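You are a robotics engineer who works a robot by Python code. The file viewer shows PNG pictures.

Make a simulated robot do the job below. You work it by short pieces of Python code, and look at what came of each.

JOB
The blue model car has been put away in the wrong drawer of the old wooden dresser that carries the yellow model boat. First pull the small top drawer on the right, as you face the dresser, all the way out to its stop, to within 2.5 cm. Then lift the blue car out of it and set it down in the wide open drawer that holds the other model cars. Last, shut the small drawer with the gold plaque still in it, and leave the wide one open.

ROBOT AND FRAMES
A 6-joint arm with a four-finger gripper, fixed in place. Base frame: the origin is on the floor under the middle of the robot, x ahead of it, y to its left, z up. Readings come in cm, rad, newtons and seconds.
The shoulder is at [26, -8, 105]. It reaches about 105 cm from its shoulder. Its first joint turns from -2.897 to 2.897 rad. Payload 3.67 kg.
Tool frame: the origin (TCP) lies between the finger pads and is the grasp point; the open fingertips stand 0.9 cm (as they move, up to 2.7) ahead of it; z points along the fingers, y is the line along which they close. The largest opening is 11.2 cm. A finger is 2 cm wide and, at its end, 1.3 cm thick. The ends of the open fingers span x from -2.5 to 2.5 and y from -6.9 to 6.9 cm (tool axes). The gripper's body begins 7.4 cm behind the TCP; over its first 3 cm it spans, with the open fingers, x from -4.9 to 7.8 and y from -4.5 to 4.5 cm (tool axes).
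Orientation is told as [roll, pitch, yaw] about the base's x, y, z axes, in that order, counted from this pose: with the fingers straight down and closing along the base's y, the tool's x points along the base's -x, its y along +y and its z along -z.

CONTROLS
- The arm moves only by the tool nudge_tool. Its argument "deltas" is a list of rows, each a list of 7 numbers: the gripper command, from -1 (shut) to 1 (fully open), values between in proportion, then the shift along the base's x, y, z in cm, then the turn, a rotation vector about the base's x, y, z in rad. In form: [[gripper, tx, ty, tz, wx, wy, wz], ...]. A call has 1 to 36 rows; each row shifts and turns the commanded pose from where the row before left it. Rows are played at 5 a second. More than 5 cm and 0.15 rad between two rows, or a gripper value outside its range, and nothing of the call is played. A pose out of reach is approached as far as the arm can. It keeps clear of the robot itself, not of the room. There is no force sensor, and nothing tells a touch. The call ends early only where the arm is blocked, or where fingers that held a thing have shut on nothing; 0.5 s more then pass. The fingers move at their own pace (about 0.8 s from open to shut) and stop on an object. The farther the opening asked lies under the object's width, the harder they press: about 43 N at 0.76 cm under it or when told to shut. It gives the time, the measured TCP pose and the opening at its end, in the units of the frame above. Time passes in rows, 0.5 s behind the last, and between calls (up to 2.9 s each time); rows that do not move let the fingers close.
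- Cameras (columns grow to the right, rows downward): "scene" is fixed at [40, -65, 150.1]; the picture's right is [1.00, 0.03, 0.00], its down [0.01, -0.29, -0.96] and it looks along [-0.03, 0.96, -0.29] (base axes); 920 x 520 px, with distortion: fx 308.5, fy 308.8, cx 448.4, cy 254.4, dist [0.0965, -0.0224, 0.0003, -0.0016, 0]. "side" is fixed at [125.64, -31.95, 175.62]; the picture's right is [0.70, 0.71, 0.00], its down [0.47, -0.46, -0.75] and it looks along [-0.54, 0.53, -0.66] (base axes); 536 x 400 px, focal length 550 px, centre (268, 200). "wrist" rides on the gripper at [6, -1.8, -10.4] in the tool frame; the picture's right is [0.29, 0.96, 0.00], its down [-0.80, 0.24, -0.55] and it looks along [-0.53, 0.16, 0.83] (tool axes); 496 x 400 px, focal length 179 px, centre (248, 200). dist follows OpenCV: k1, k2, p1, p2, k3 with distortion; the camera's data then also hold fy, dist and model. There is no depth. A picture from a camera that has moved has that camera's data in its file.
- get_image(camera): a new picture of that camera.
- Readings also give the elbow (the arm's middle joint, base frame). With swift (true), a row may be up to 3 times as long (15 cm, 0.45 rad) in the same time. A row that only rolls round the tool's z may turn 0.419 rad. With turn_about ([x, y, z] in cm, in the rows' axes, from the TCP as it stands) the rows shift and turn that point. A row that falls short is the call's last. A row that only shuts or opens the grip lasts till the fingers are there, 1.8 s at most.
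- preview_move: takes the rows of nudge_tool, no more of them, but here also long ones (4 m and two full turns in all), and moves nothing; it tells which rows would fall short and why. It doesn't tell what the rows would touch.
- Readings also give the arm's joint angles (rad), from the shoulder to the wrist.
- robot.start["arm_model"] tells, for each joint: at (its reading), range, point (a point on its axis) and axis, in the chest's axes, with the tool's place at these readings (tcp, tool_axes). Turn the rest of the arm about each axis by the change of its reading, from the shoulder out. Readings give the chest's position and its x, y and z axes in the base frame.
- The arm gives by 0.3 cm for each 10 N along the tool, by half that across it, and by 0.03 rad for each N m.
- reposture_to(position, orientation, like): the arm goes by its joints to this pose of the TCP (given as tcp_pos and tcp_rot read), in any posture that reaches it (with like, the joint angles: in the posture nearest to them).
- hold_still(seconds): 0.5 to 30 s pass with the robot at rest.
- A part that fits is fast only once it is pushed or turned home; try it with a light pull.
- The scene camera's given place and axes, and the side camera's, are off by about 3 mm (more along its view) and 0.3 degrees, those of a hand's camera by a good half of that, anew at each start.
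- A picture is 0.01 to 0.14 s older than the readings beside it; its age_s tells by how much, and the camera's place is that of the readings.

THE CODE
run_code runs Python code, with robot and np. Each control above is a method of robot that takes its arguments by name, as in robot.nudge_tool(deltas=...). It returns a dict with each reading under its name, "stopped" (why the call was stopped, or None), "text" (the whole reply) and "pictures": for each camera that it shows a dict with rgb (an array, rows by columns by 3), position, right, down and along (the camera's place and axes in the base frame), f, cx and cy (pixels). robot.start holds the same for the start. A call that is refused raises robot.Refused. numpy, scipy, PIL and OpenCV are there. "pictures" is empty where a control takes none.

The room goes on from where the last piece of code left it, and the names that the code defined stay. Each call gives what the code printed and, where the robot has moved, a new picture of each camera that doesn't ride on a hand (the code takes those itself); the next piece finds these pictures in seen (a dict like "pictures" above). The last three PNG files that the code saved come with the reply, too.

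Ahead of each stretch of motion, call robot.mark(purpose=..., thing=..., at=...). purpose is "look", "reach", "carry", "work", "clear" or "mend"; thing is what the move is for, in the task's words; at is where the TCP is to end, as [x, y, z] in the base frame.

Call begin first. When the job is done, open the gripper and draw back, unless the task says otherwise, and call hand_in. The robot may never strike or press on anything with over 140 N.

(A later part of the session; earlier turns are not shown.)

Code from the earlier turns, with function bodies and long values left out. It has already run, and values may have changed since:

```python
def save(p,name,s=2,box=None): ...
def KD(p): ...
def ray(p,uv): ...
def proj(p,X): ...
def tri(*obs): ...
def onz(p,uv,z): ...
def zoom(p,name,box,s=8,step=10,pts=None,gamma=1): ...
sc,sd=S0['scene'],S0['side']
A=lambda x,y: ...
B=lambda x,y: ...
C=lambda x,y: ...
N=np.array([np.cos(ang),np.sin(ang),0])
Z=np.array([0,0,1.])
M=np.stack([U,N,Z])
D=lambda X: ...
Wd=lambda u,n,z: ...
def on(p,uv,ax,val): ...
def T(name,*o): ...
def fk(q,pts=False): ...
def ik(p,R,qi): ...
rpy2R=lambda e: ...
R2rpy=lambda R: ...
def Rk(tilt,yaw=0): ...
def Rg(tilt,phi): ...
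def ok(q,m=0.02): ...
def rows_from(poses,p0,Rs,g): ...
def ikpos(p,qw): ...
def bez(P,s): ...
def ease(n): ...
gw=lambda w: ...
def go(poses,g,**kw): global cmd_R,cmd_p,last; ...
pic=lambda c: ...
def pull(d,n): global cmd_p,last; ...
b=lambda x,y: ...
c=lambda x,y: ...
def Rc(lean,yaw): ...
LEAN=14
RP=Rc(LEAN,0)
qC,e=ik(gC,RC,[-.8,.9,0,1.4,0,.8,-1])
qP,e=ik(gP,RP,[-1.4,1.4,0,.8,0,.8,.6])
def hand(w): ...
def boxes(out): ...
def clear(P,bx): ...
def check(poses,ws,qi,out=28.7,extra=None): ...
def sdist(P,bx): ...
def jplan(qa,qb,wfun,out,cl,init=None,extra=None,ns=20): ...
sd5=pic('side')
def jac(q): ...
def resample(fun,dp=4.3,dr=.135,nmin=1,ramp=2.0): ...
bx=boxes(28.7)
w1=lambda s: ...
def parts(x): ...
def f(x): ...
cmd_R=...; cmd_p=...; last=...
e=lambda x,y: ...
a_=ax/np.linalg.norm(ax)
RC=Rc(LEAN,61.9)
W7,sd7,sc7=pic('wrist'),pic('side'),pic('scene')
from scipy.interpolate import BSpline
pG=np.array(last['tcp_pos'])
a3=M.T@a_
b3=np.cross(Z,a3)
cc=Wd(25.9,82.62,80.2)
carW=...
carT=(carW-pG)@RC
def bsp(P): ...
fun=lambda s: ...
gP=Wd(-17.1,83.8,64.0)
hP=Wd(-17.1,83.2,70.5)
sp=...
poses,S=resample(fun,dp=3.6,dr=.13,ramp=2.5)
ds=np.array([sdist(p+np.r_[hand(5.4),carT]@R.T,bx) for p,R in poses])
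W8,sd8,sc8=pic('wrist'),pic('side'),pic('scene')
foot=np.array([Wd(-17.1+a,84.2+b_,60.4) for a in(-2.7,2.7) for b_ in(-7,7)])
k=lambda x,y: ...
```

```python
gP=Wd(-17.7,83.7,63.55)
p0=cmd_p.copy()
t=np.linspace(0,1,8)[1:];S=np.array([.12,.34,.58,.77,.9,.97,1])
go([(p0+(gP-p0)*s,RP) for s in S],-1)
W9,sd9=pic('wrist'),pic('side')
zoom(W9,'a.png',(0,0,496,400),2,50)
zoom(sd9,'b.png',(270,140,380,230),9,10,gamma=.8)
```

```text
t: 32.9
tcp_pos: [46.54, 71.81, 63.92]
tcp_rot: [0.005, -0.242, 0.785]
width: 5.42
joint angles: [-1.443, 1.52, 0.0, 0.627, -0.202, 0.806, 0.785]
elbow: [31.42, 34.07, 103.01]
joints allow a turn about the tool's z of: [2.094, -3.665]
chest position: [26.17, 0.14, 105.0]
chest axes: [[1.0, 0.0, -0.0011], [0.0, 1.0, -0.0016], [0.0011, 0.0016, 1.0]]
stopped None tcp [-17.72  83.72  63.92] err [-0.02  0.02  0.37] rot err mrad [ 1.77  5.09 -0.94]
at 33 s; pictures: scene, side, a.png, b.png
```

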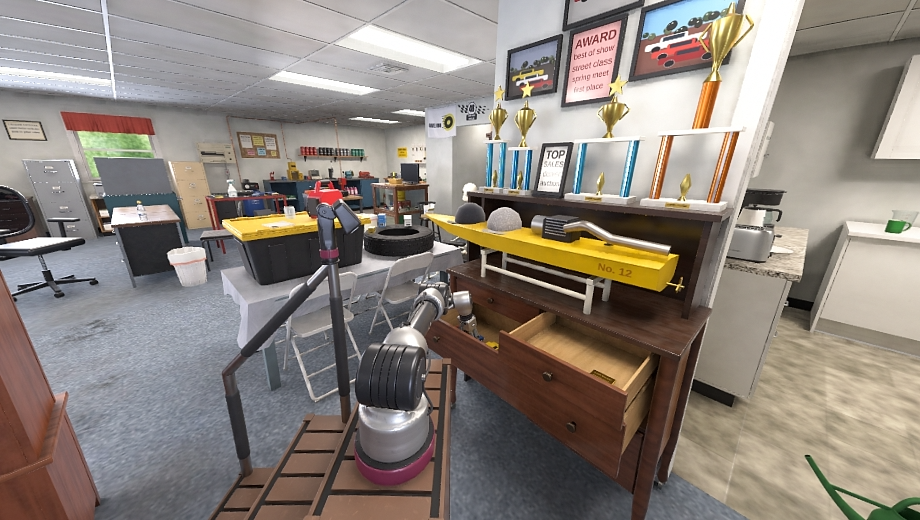

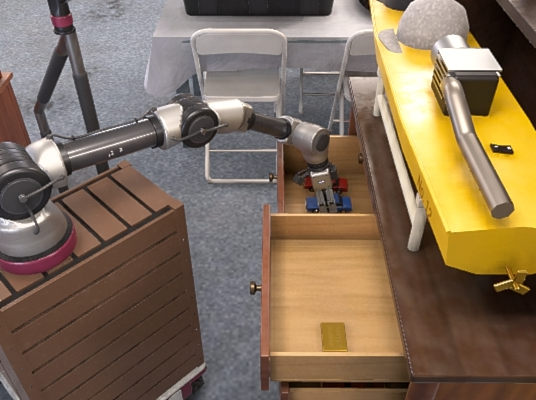

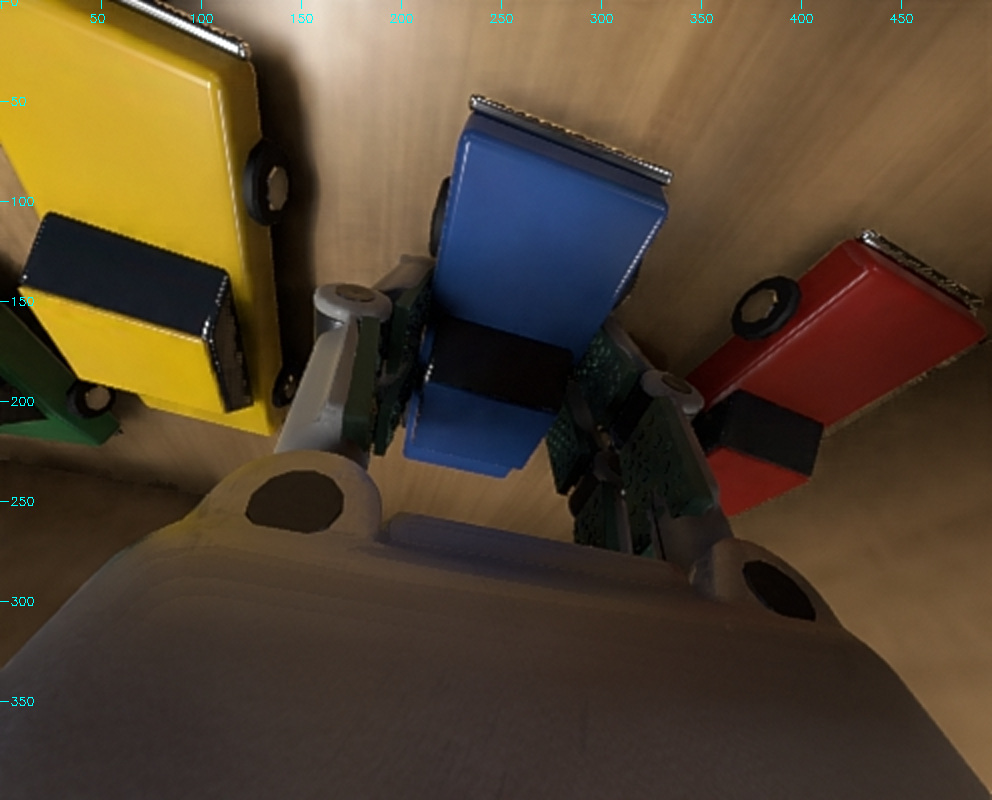

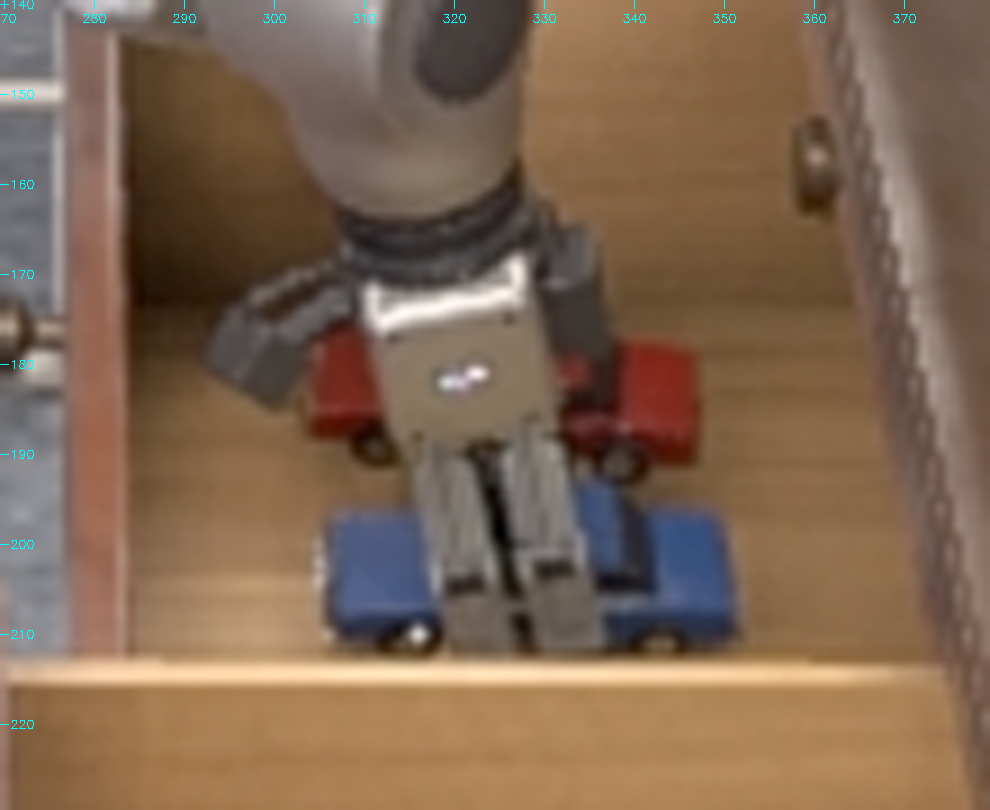

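```python
T('yellow roof fR',(W8,C(207,211)),(W9,C(20,286)))
T('yellow roof fR',(sd,k(407,538)),(W9,C(20,286)))
T('yellow hood fL',(sd,k(242,476)),(W9,C(215,82)))
T('blue hood fR',(sd9,(307.2,207)),(W9,C(464,138)))
print('knob face open',on(sd5,(249.8,287.5),0,34.5),'closed',on(sd,(384.3,288),0,34.5))
edge=np.array([-2.5,0,2.65])
def Rt(t): return Rc(90-t,0)
def pushpose(n,t):
    R=Rt(t);return Wd(34.45,n,83.8)-R@edge,R
tl=lambda n:np.interp(n,[62,90.6],[82,62])
q=np.array([-.7,.5,0,2,0,.4,0])
for n in (59,62,68,74,80,86,90.6):
    p,R=pushpose(n,tl(n));q,e=ik(p,R,q);bb=boxes(min(28.7,90.5-n));bb.pop('knobR')
    print(n,D(p),q,round(np.linalg.det(jac(q)),2),clear(p+hand(0)@R.T,bb))
bx['cart']=([-5,20,0],[20,45,86.5])
pp,Rp=pushpose(60.6,82)
sp2=bsp([np.r_[cmd_p,76],np.r_[Wd(-17.7,83.6,68),76],np.r_[Wd(-17.7,83,76),76],np.r_[Wd(-15,79,85.5),77],np.r_[Wd(-4,65,87),80],np.r_[Wd(9,55.5,87),82],np.r_[Wd(27,55.5,86.5),82],np.r_[pp-N*2,82],np.r_[pp,82]])
poses,S=resample(lambda s:(sp2(s)[:3],Rt(sp2(s)[3])),dp=4.4,ramp=2)
ws=np.interp(np.arange(len(poses)),[0,6,15,99],[7.6,7.6,0,0])
check(poses,ws,qP)
print(robot.preview_move(deltas=rows_from(poses+[pushpose(n,tl(n)) for n in(62,68,74,80,86,90.6)],cmd_p,cmd_R,0))['text'])
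```

```text
yellow roof fR [-4.99 83.4  64.93] [0.07, 0.07]
yellow roof fR [-4.48 83.73 64.53] [0.13, 0.13]
yellow hood fL [-9.74 78.08 62.62] [0.11, 0.11]
blue hood fR [-15.14  77.52  62.66] [0.08, 0.08]
knob face open [34.5  61.69 83.58] closed [34.5  90.68 83.61]
59 [34.45 56.16 86.08] [-0.7   0.43  0.    2.26  0.04  0.31 -0.12] 0.66 [(5.4, 'sfront'), (7.3, 'sfloor')]
62 [34.45 59.16 86.08] [-0.71  0.47  0.    2.18  0.03  0.35 -0.11] 0.83 [(2.6, 'sfront'), (5.1, 'sfloor')]
68 [34.45 65.   85.86] [-0.71  0.54  0.    2.05  0.05  0.33 -0.12] 0.91 [(2.6, 'sfront'), (5.1, 'sfloor')]
74 [34.45 70.85 85.64] [-0.72  0.62  0.    1.92  0.06  0.32 -0.12] 0.99 [(2.6, 'sfront'), (4.8, 'wfront')]
80 [34.45 76.73 85.4 ] [-0.72  0.7   0.    1.78  0.07  0.31 -0.13] 1.05 [(2.6, 'sfront'), (5.0, 'sfloor')]
86 [34.45 82.62 85.16] [-0.73  0.78  0.    1.62  0.08  0.31 -0.13] 1.11 [(2.6, 'sfront'), (5.0, 'sfloor')]
90.6 [34.45 87.15 84.97] [-0.73  0.86  0.    1.49  0.09  0.31 -0.13] 1.15 [(2.2, 'top'), (2.4, 'carc')]
[-17.7  83.7  65.3] [-1.44  1.5   0.    0.63 -0.2   0.82  0.78] 1.7 0.00 [(1.3, 'red'), (2.1, 'wfront')] wr (12.3, 'top') 
[-17.7  83.5  68.7] [-1.44  1.42  0.    0.73 -0.2   0.81  0.79] 3.4 0.00 [(2.2, 'red'), (2.7, 'wfront')] wr (12.3, 'top') 
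[-17.5  83.   72.9] [-1.45  1.32  0.    0.83 -0.2   0.81  0.79] 4.3 0.00 [(3.5, 'wfront'), (4.9, 'knobL')] wr (13.1, 'top') 
[-17.   82.1  77. ] [-1.45  1.22  0.    0.93 -0.2   0.82  0.79] 4.3 0.00 [(5.4, 'knobL'), (6.0, 'top')] wr (13.9, 'boat') 
[-16.   80.6  80.8] [-1.45  1.11  0.    1.06 -0.2   0.8   0.79] 4.2 0.01 [(6.5, 'top'), (7.5, 'knobL')] wr (14.1, 'boat') 
[-14.1  78.   83.7] [-1.45  0.99  0.    1.23 -0.2   0.76  0.79] 4.2 0.01 [(6.7, 'wfront'), (8.8, 'top')] wr (16.2, 'boat') 
[-11.7  74.9  85.3] [-1.45  0.88  0.    1.4  -0.2   0.7   0.8 ] 4.2 0.01 [(5.8, 'wfront'), (11.9, 'top')] wr (19.1, 'boat') 
[-9.1 71.7 86.1] [-1.44  0.79  0.    1.57 -0.2   0.64  0.81] 4.3 0.01 [(5.9, 'wfront'), (15.1, 'top')] wr (22.0, 'boat') 
[-6.3 68.5 86.5] [-1.43  0.71  0.    1.72 -0.21  0.57  0.81] 4.3 0.01 [(6.5, 'wfront'), (14.7, 'sfront')] wr (24.9, 'boat') 
[-3.3 65.4 86.8] [-1.42  0.63  0.    1.86 -0.21  0.52  0.81] 4.3 0.01 [(7.2, 'wfront'), (12.2, 'sfront')] wr (26.5, 'sfront') 
[-0.2 62.6 86.9] [-1.4   0.57  0.    1.99 -0.22  0.46  0.8 ] 4.3 0.01 [(7.9, 'wfront'), (9.4, 'sfront')] wr (25.1, 'sfront') 
[ 3.3 60.1 87. ] [-1.37  0.51  0.    2.1  -0.22  0.41  0.78] 4.3 0.01 [(6.7, 'sfront'), (8.3, 'sL')] wr (24.2, 'sfront') 
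[ 7.1 58.1 87. ] [-1.32  0.46  0.    2.2  -0.22  0.36  0.73] 4.3 0.01 [(5.1, 'sfront'), (6.6, 'sL')] wr (23.6, 'sfront') 
[11.1 56.7 86.9] [-1.25  0.42  0.    2.27 -0.21  0.32  0.66] 4.3 0.01 [(4.8, 'sfront'), (5.9, 'sL')] wr (23.3, 'sfront') 
[15.3 56.  86.8] [-1.17  0.4   0.    2.32 -0.18  0.29  0.56] 4.3 0.00 [(5.6, 'sfront'), (6.5, 'sL')] wr (23.5, 'sfront') 
[19.5 55.6 86.7] [-1.07  0.39  0.    2.34 -0.14  0.28  0.42] 4.3 0.00 [(5.9, 'sfront'), (6.9, 'sL')] wr (23.5, 'sfront') 
[23.8 55.5 86.6] [-0.97  0.39  0.    2.34 -0.09  0.27  0.27] 4.3 0.00 [(6.0, 'sfront'), (8.0, 'sfloor')] wr (23.5, 'sfront') 
[28.  55.6 86.4] [-0.86  0.4   0.    2.33 -0.04  0.28  0.11] 4.3 0.00 [(5.0, 'knobR'), (5.9, 'sfront')] wr (23.3, 'sfront') 
[31.7 55.9 86.2] [-0.77  0.41  0.    2.3   0.01  0.29 -0.03] 3.7 0.00 [(3.1, 'knobR'), (5.7, 'sfront')] wr (23.0, 'sfront') 
[33.9 56.7 86.1] [-0.71  0.44  0.    2.25  0.03  0.31 -0.1 ] 2.4 0.00 [(2.3, 'knobR'), (4.9, 'sfront')] wr (22.5, 'sfront') 
[34.4 57.8 86.1] [-0.7   0.45  0.    2.22  0.04  0.33 -0.12] 1.2 0.00 [(1.2, 'knobR'), (3.8, 'sfront')] wr (22.0, 'sfront') 
every row is in reach
at 33 s; pictures: scene, side
```

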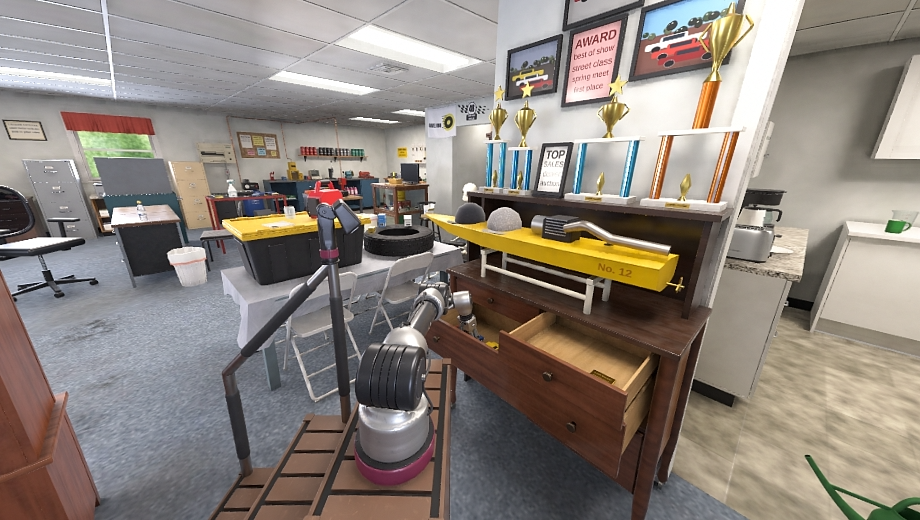

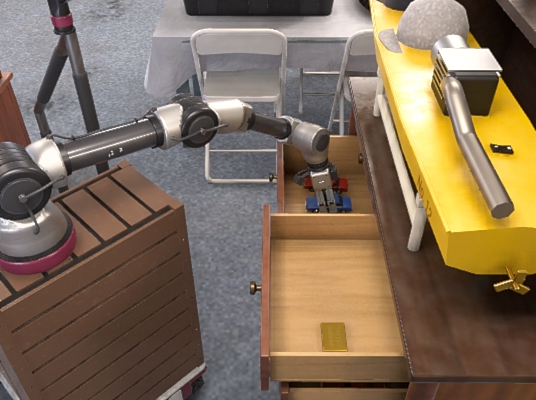

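```python
f2=lambda s:(sp2(s)[:3],Rt(sp2(s)[3]))
sA=S[3]
pa,_=resample(lambda s:f2(s*sA),dp=4.0,ramp=1.5)
robot.mark(purpose='clear',thing='blue model car',at=list(map(float,pa[-1][0])))
go([(cmd_p.copy(),cmd_R)]+pa,gw(7.4))
W10=pic('wrist');zoom(W10,'a.png',(0,0,496,400),2,50)
assert not last['stopped'] and last['width']>7
pb,_=resample(lambda s:f2(sA+(1-sA)*s),dp=4.4,ramp=2)
ws=np.interp(np.arange(len(pb)),[0,2,11,99],[7.4,7.4,0,0])
robot.mark(purpose='reach',thing='knob of the small top drawer, to shut it',at=list(map(float,pp)))
go(pb,gw(ws))
W11,sd11=pic('wrist'),pic('side')
p,R=np.array(last['tcp_pos']),rpy2R(last['tcp_rot'])
zoom(W11,'b.png',(0,0,496,400),2,50)
zoom(sd11,'c.png',(200,220,290,310),11,10,gamma=.8,pts=proj(sd11,p+R@edge))
```

```text
t: 35.2
tcp_pos: [45.86, 70.09, 77.19]
tcp_rot: [0.002, -0.239, 0.788]
width: 7.36
joint angles: [-1.449, 1.199, 0.0, 0.958, -0.204, 0.803, 0.791]
elbow: [30.89, 32.49, 116.81]
joints allow a turn about the tool's z of: [2.094, -3.665]
chest position: [26.18, 0.17, 104.99]
chest axes: [[1.0, 0.0, -0.0012], [0.0, 1.0, -0.0019], [0.0012, 0.0019, 1.0]]
stopped None tcp [-16.99  82.02  77.19] err [ 0.05 -0.1   0.16] rot err mrad [0.61 2.13 1.33]
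t: 40.0
tcp_pos: [65.19, 16.63, 86.1]
tcp_rot: [-0.001, -0.139, 0.788]
width: 0.0
joint angles: [-0.709, 0.447, 0.0, 2.227, 0.03, 0.326, -0.11]
elbow: [42.64, 6.58, 141.38]
joints allow a turn about the tool's z of: [3.142, -2.793]
chest position: [26.18, 0.15, 104.9]
chest axes: [[1.0, 0.0, -0.0014], [0.0, 1.0, -0.0004], [0.0014, 0.0004, 1.0]]
stopped None tcp [34.44 57.8  86.1 ] err [-0.01  0.04  0.02] rot err mrad [-1.14 -0.26  0.72]
at 40 s; pictures: scene, side, a.png, b.png, c.png
```

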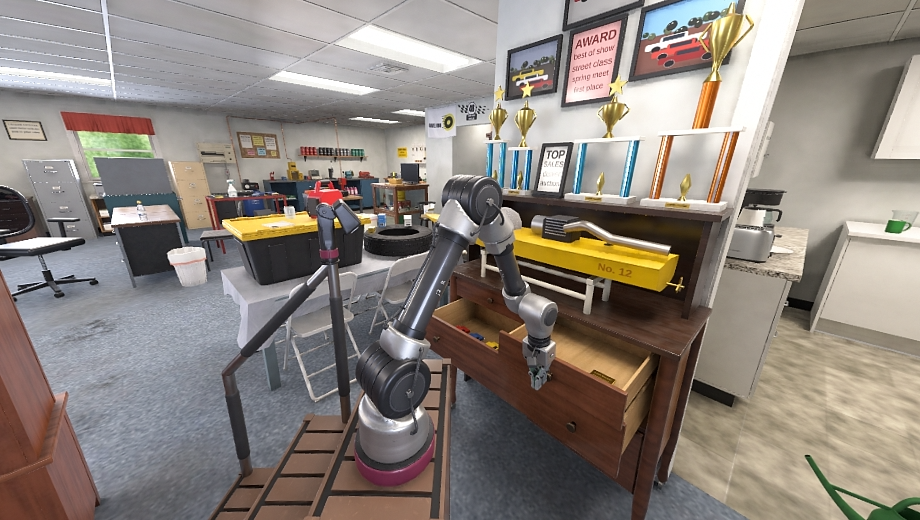

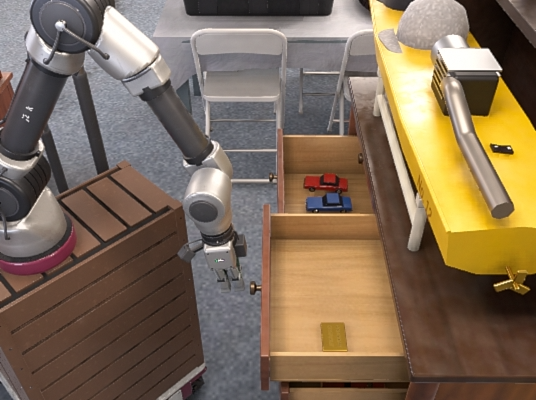

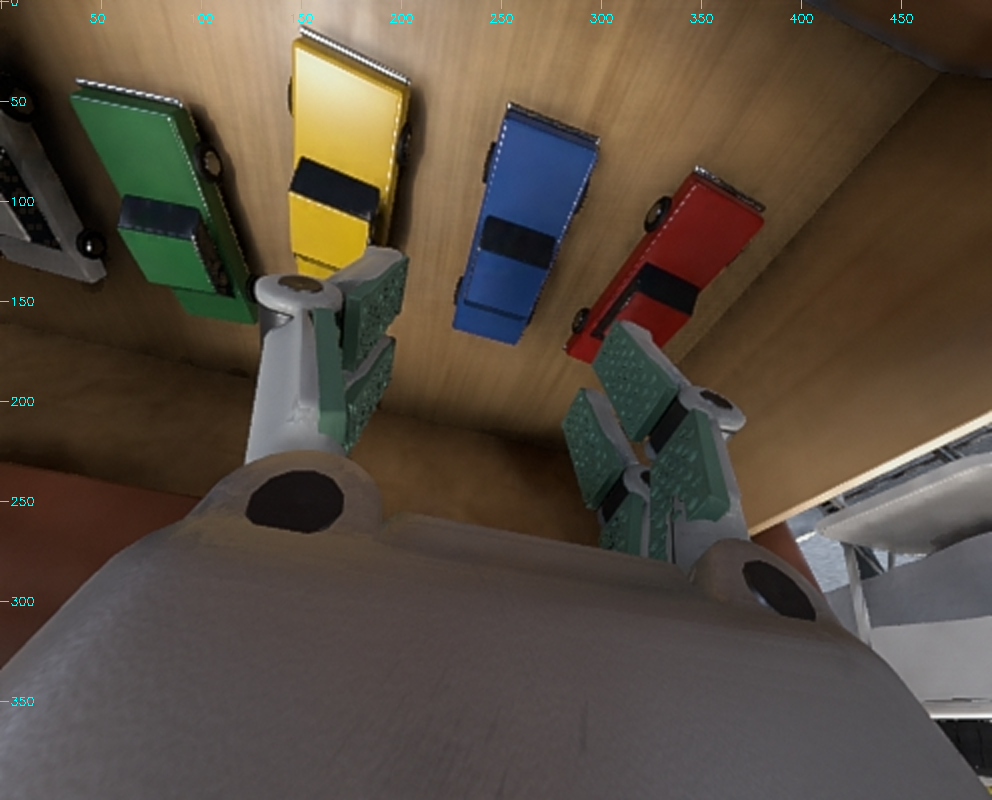

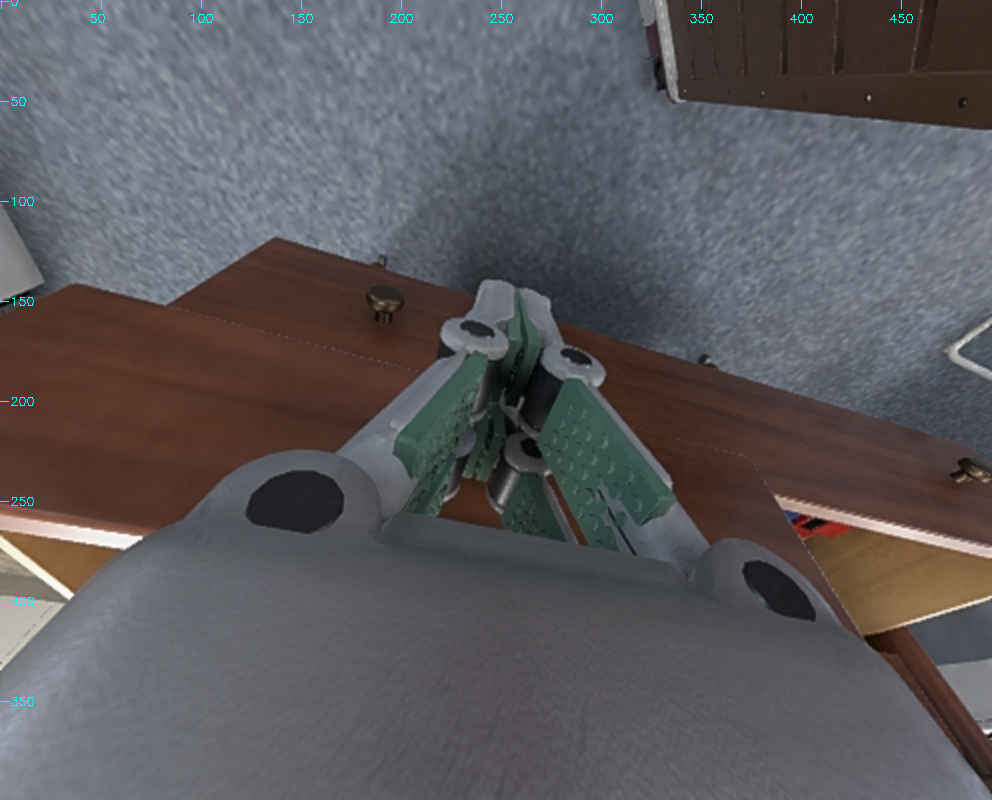

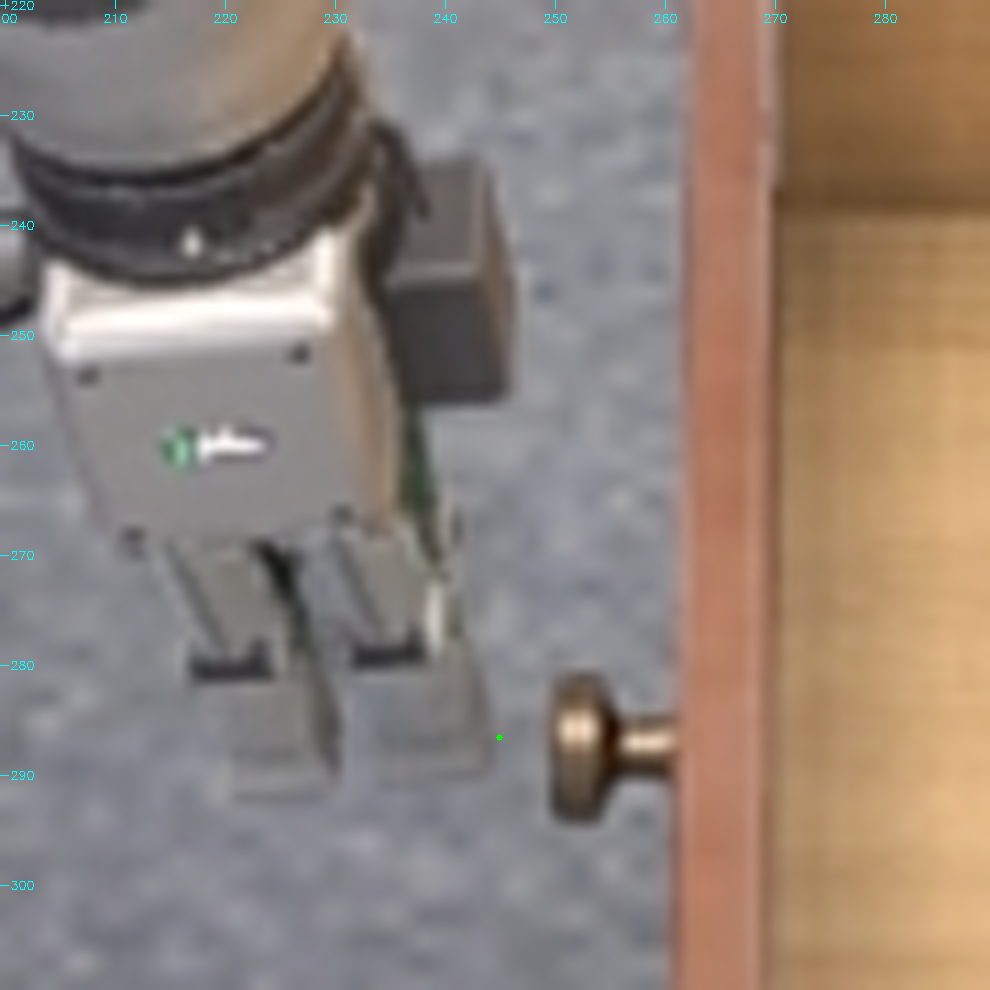

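```python
steps=np.array([.5,.7,.9,1.3,1.7,2,2.1,2.1,2.1,2.1,2.1,2.1,2.1,2,1.8,1.5,1.1,.8,.6,.4,.25])
ns=60.6+np.cumsum(steps)/steps.sum()*(90.9-60.6)
poses=[pushpose(n,tl(n)) for n in ns]
robot.mark(purpose='work',thing='small top drawer on the right: push shut',at=list(map(float,poses[-1][0])))
go(poses,-1)
p,R=np.array(last['tcp_pos']),rpy2R(last['tcp_rot']);print('edge',D(p+R@edge))
W12,sd12,sc12=pic('wrist'),pic('side'),pic('scene')
zoom(W12,'a.png',(0,0,496,400),2,50,gamma=.7)
def pair(pA,pB,name,box,s,gamma=.7):
    im=np.hstack([x['rgb'][box[1]:box[3],box[0]:box[2]] for x in(pA,pB)]);save((255*(im/255.)**gamma).astype(np.uint8),name,s)
pair(sd,sd12,'b.png',(365,265,410,310),14)
pair(sc,sc12,'c.png',(610,335,690,400),8)
```

```text
t: 44.5
tcp_pos: [85.85, 37.4, 85.1]
tcp_rot: [-0.001, -0.48, 0.789]
width: 0.0
joint angles: [-0.735, 0.852, 0.0, 1.491, 0.07, 0.319, -0.113]
elbow: [51.82, 15.09, 129.96]
joints allow a turn about the tool's z of: [3.142, -2.793]
chest position: [26.16, 0.13, 104.9]
chest axes: [[1.0, -0.0002, -0.0013], [0.0002, 1.0, -0.0003], [0.0013, 0.0003, 1.0]]
stopped None tcp [34.41 87.09 85.1 ] err [-0.04 -0.36  0.13] rot err mrad [-6.79  5.5   1.39]
edge [34.41 90.53 83.9 ]
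at 44 s; pictures: scene, side, a.png, b.png, c.png
```

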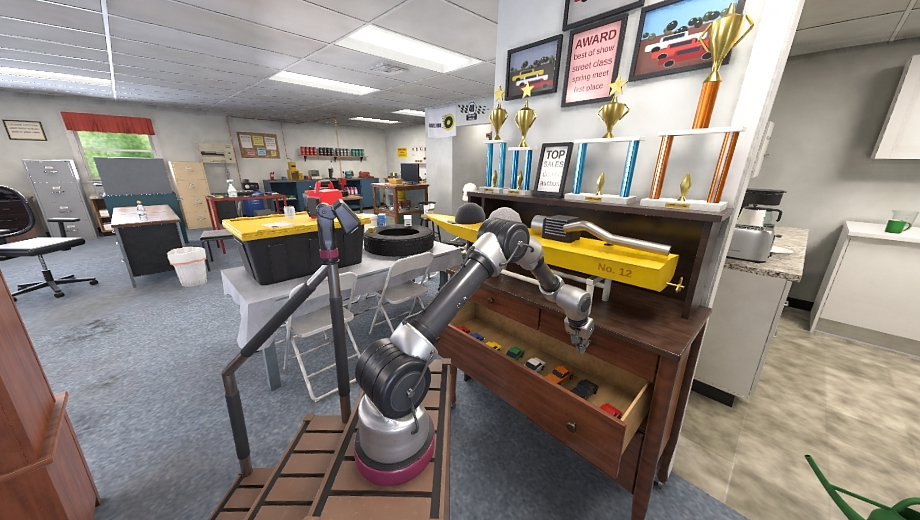

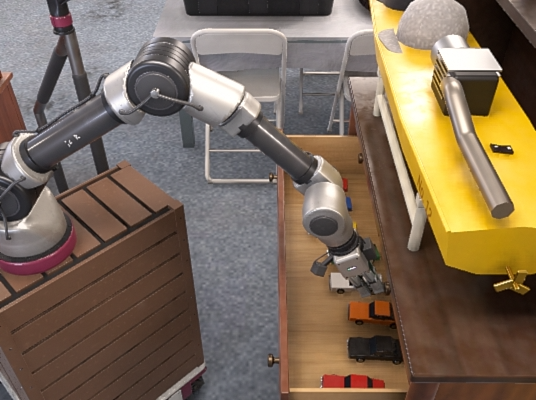

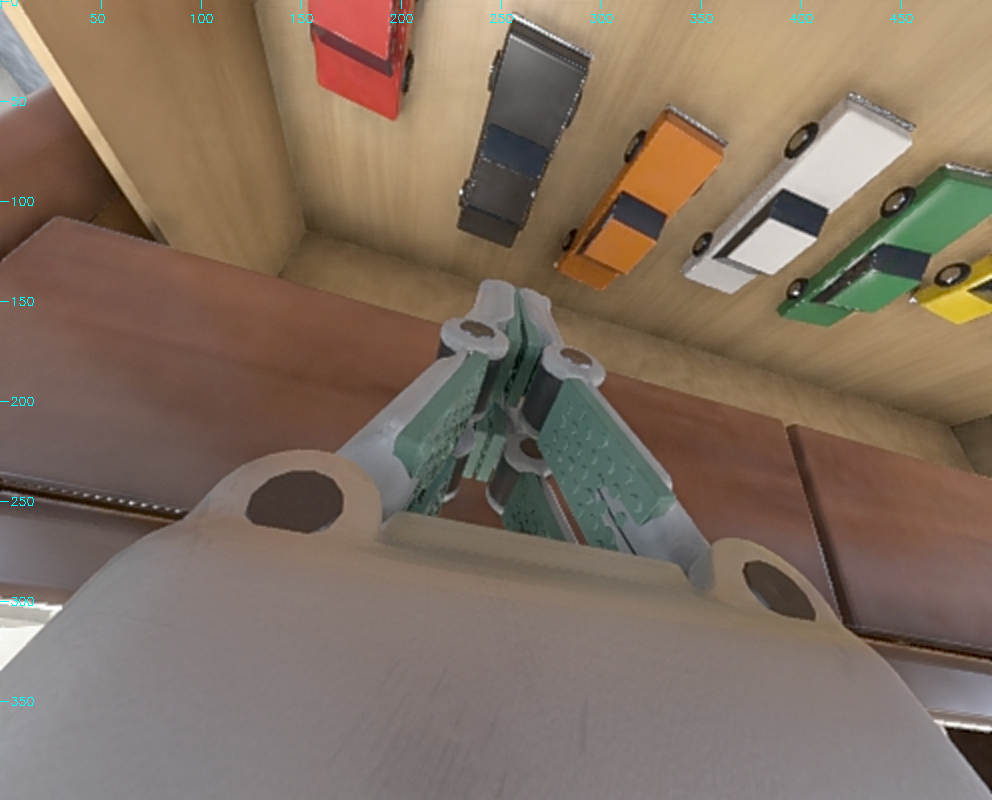

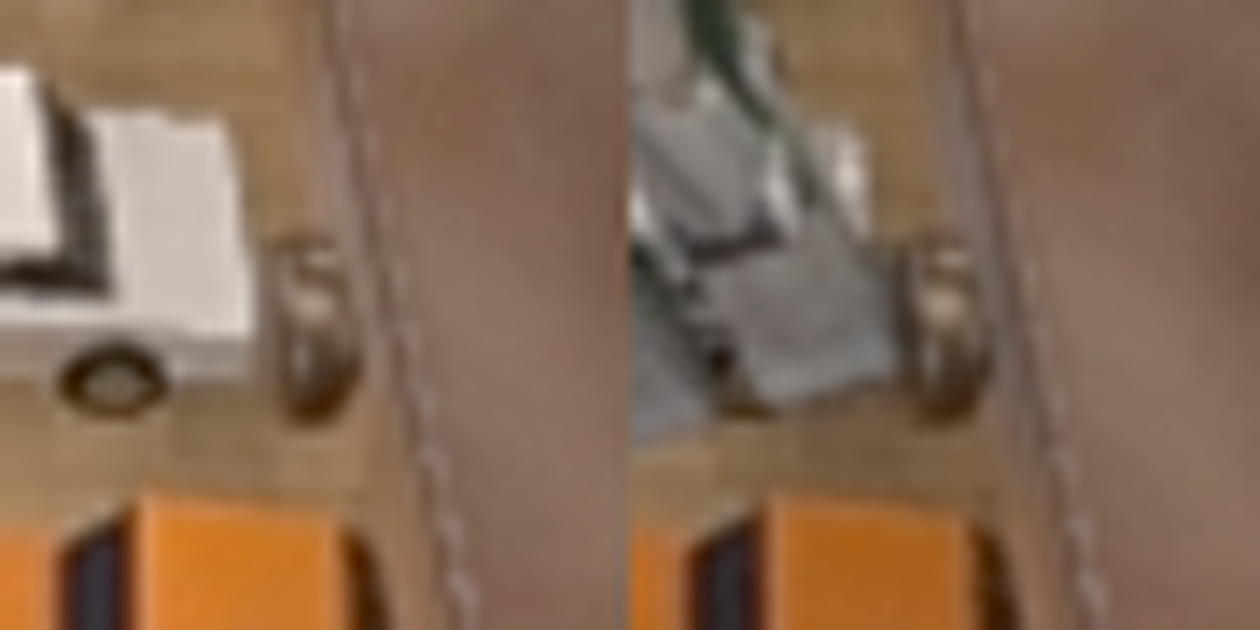

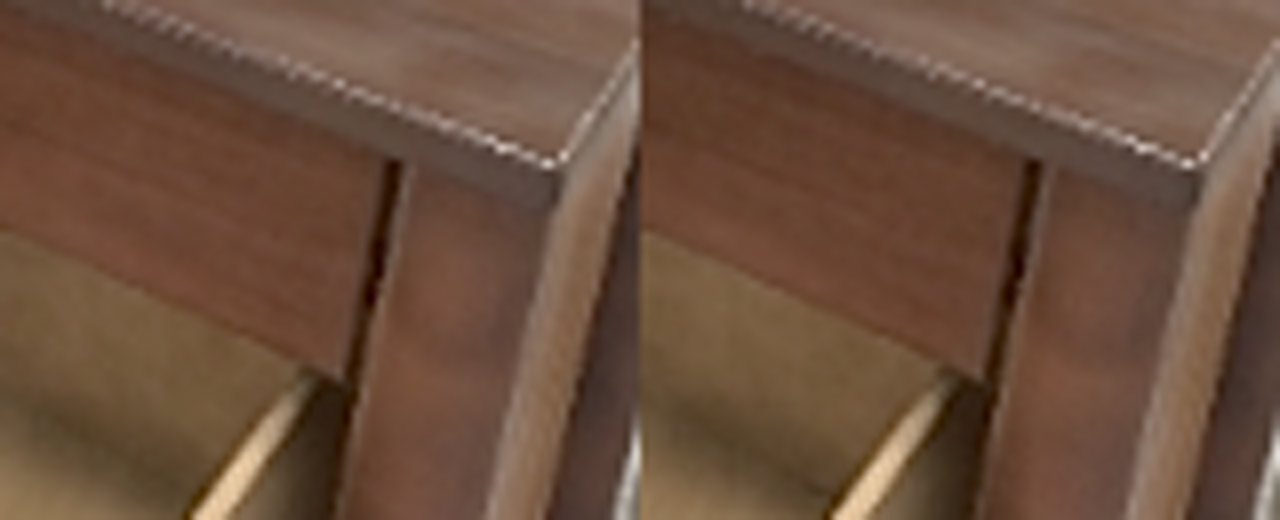

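```python
p0=cmd_p.copy();pe=Wd(34.4,66,97)
poses,S=resample(lambda s:(bez([p0,p0-N*7+Z*2,pe],s),Rt(62+16*s)),dp=4,ramp=2)
ws=np.interp(np.arange(len(poses)),[0,1,5,99],[0,0,11.2,11.2])
bb=boxes(0);print([round(sdist(p+hand(w)@R.T,bb),1) for (p,R),w in zip(poses,ws)])
pv=robot.preview_move(deltas=rows_from(poses,cmd_p,cmd_R,gw(ws)))['text'];print(pv)
assert 'every row' in pv
robot.mark(purpose='clear',thing='small top drawer on the right',at=list(map(float,pe)))
go(poses,gw(ws))
sdE,scE=pic('side'),pic('scene')
pair(sd,sdE,'a.png',(250,0,536,400),2.5,1)
pair(sc,scE,'b.png',(410,190,730,480),2.4,.8)
```

```text
[np.float64(1.0), np.float64(3.7), np.float64(7.0), np.float64(9.9), np.float64(11.8), np.float64(14.6), np.float64(16.5), np.float64(17.9), np.float64(18.7)]
every row is in reach
t: 46.7
tcp_pos: [70.97, 22.6, 96.83]
tcp_rot: [-0.002, -0.211, 0.79]
width: 11.19
joint angles: [-0.719, 0.365, 0.0, 1.963, 0.021, 0.602, -0.084]
elbow: [40.13, 4.32, 143.08]
joints allow a turn about the tool's z of: [2.967, -2.793]
chest position: [26.18, 0.16, 104.9]
chest axes: [[1.0, 0.0, -0.0015], [0.0, 1.0, -0.0004], [0.0015, 0.0004, 1.0]]
stopped None tcp [34.32 66.1  96.83] err [-0.08  0.1  -0.17] rot err mrad [-0.27 -2.49  2.44]
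at 47 s; pictures: scene, side, a.png, b.png
```

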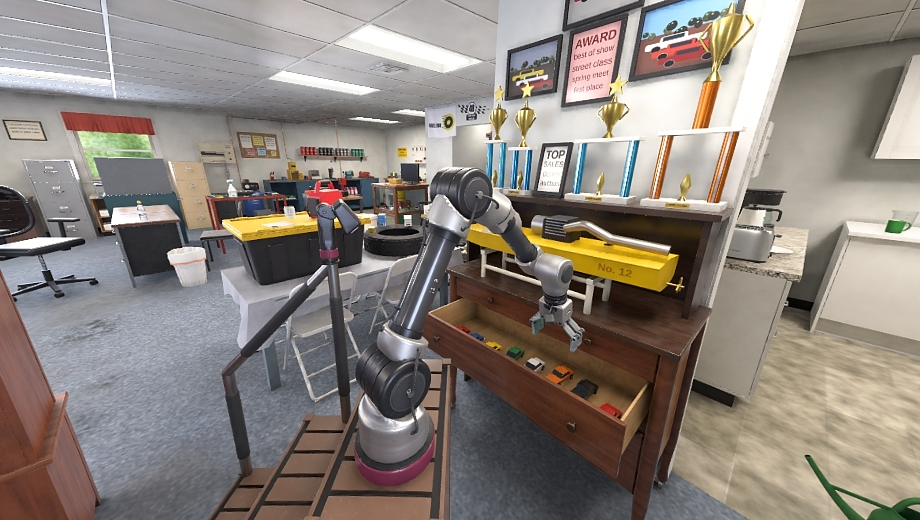

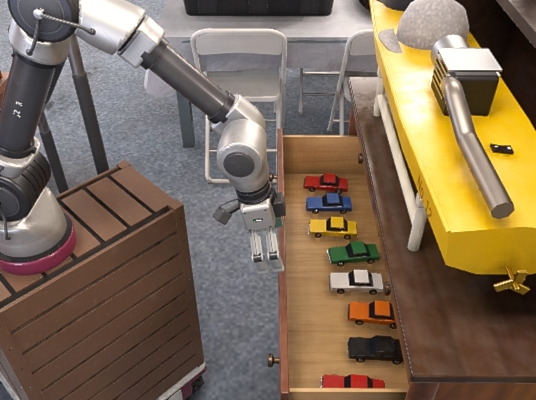

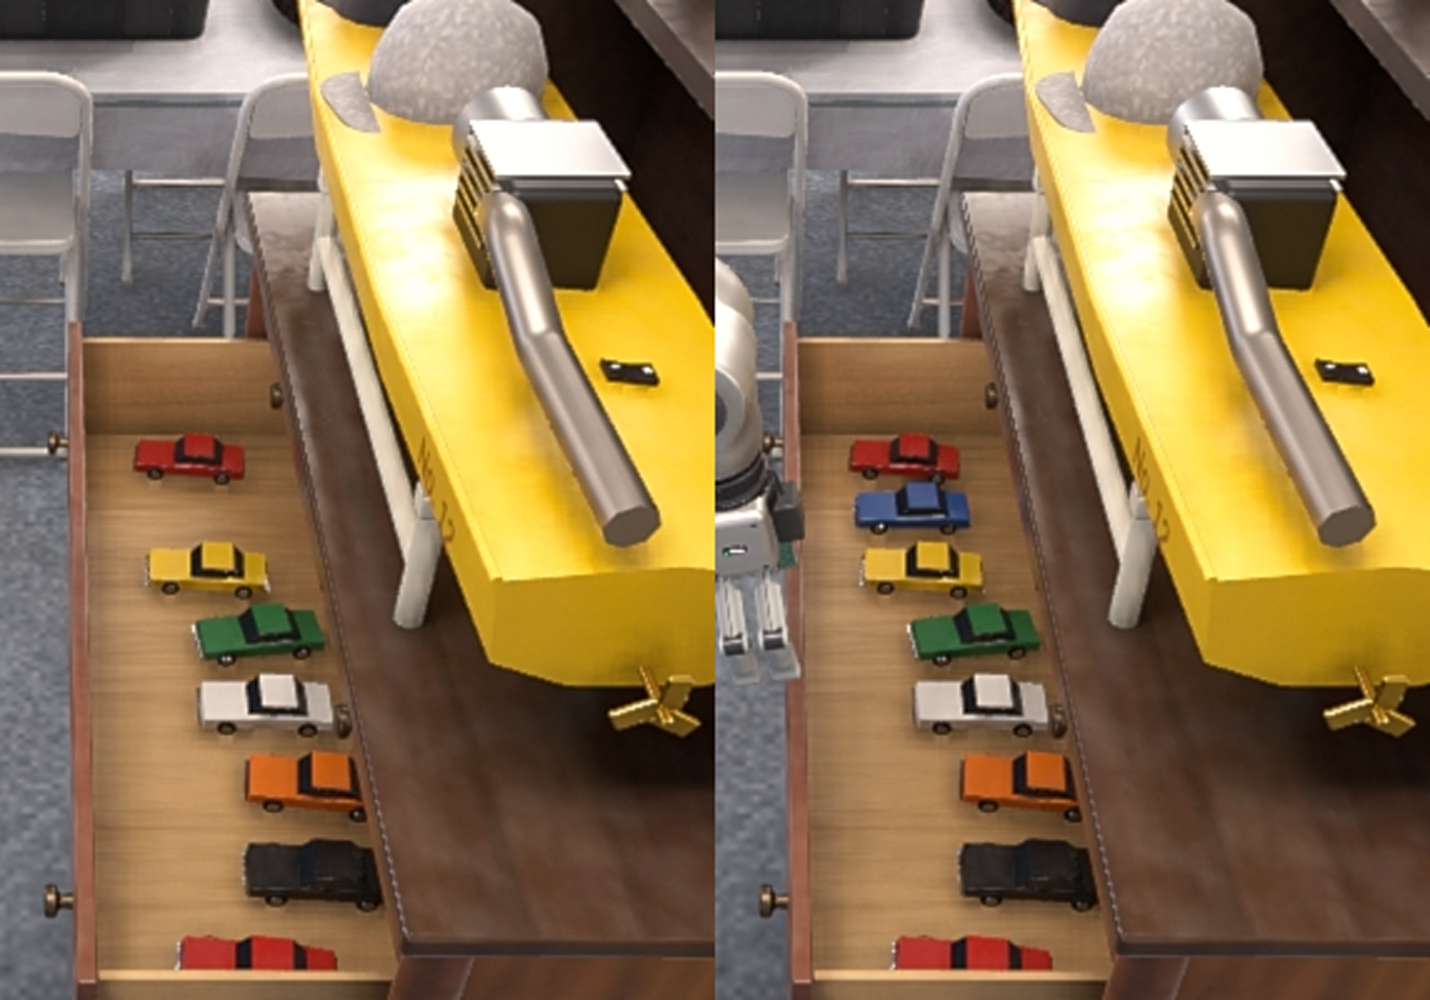

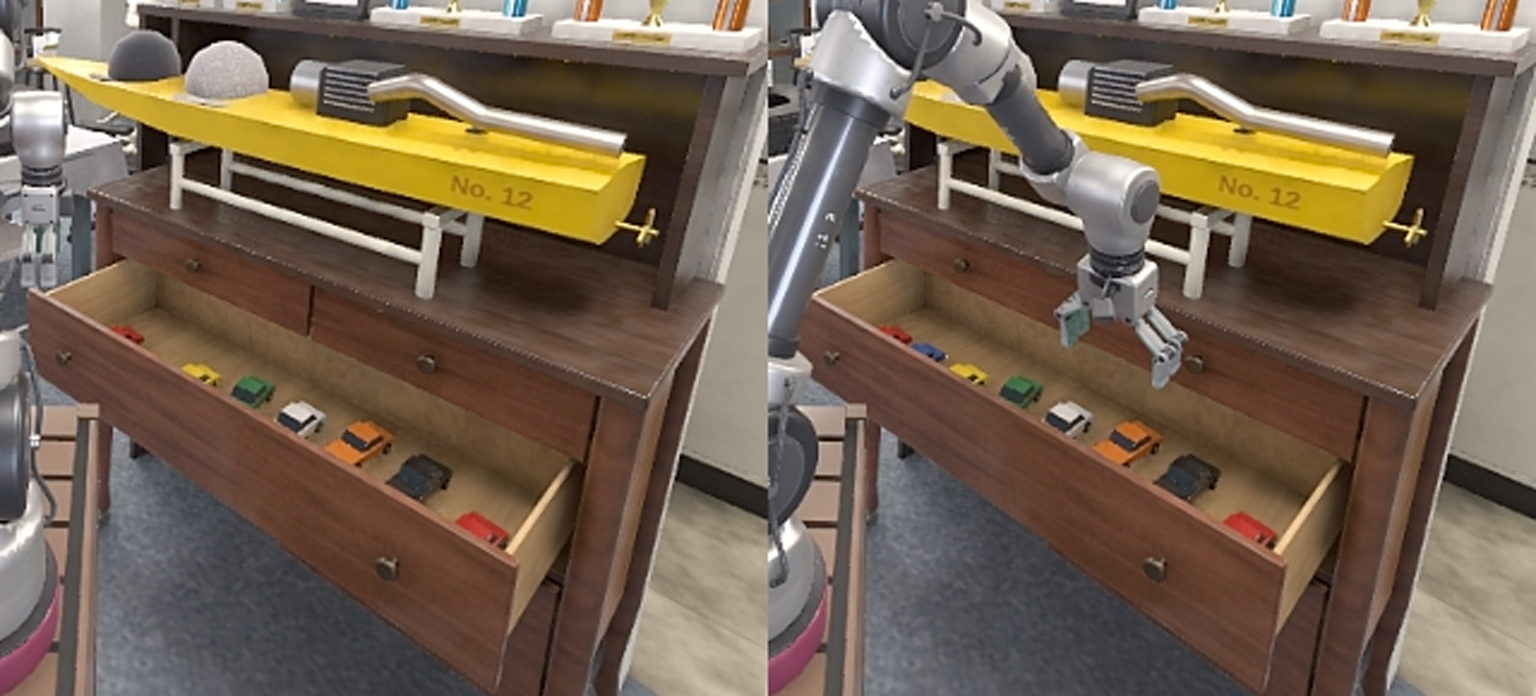

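Request:
hand_in()

```text
Handed in.
```

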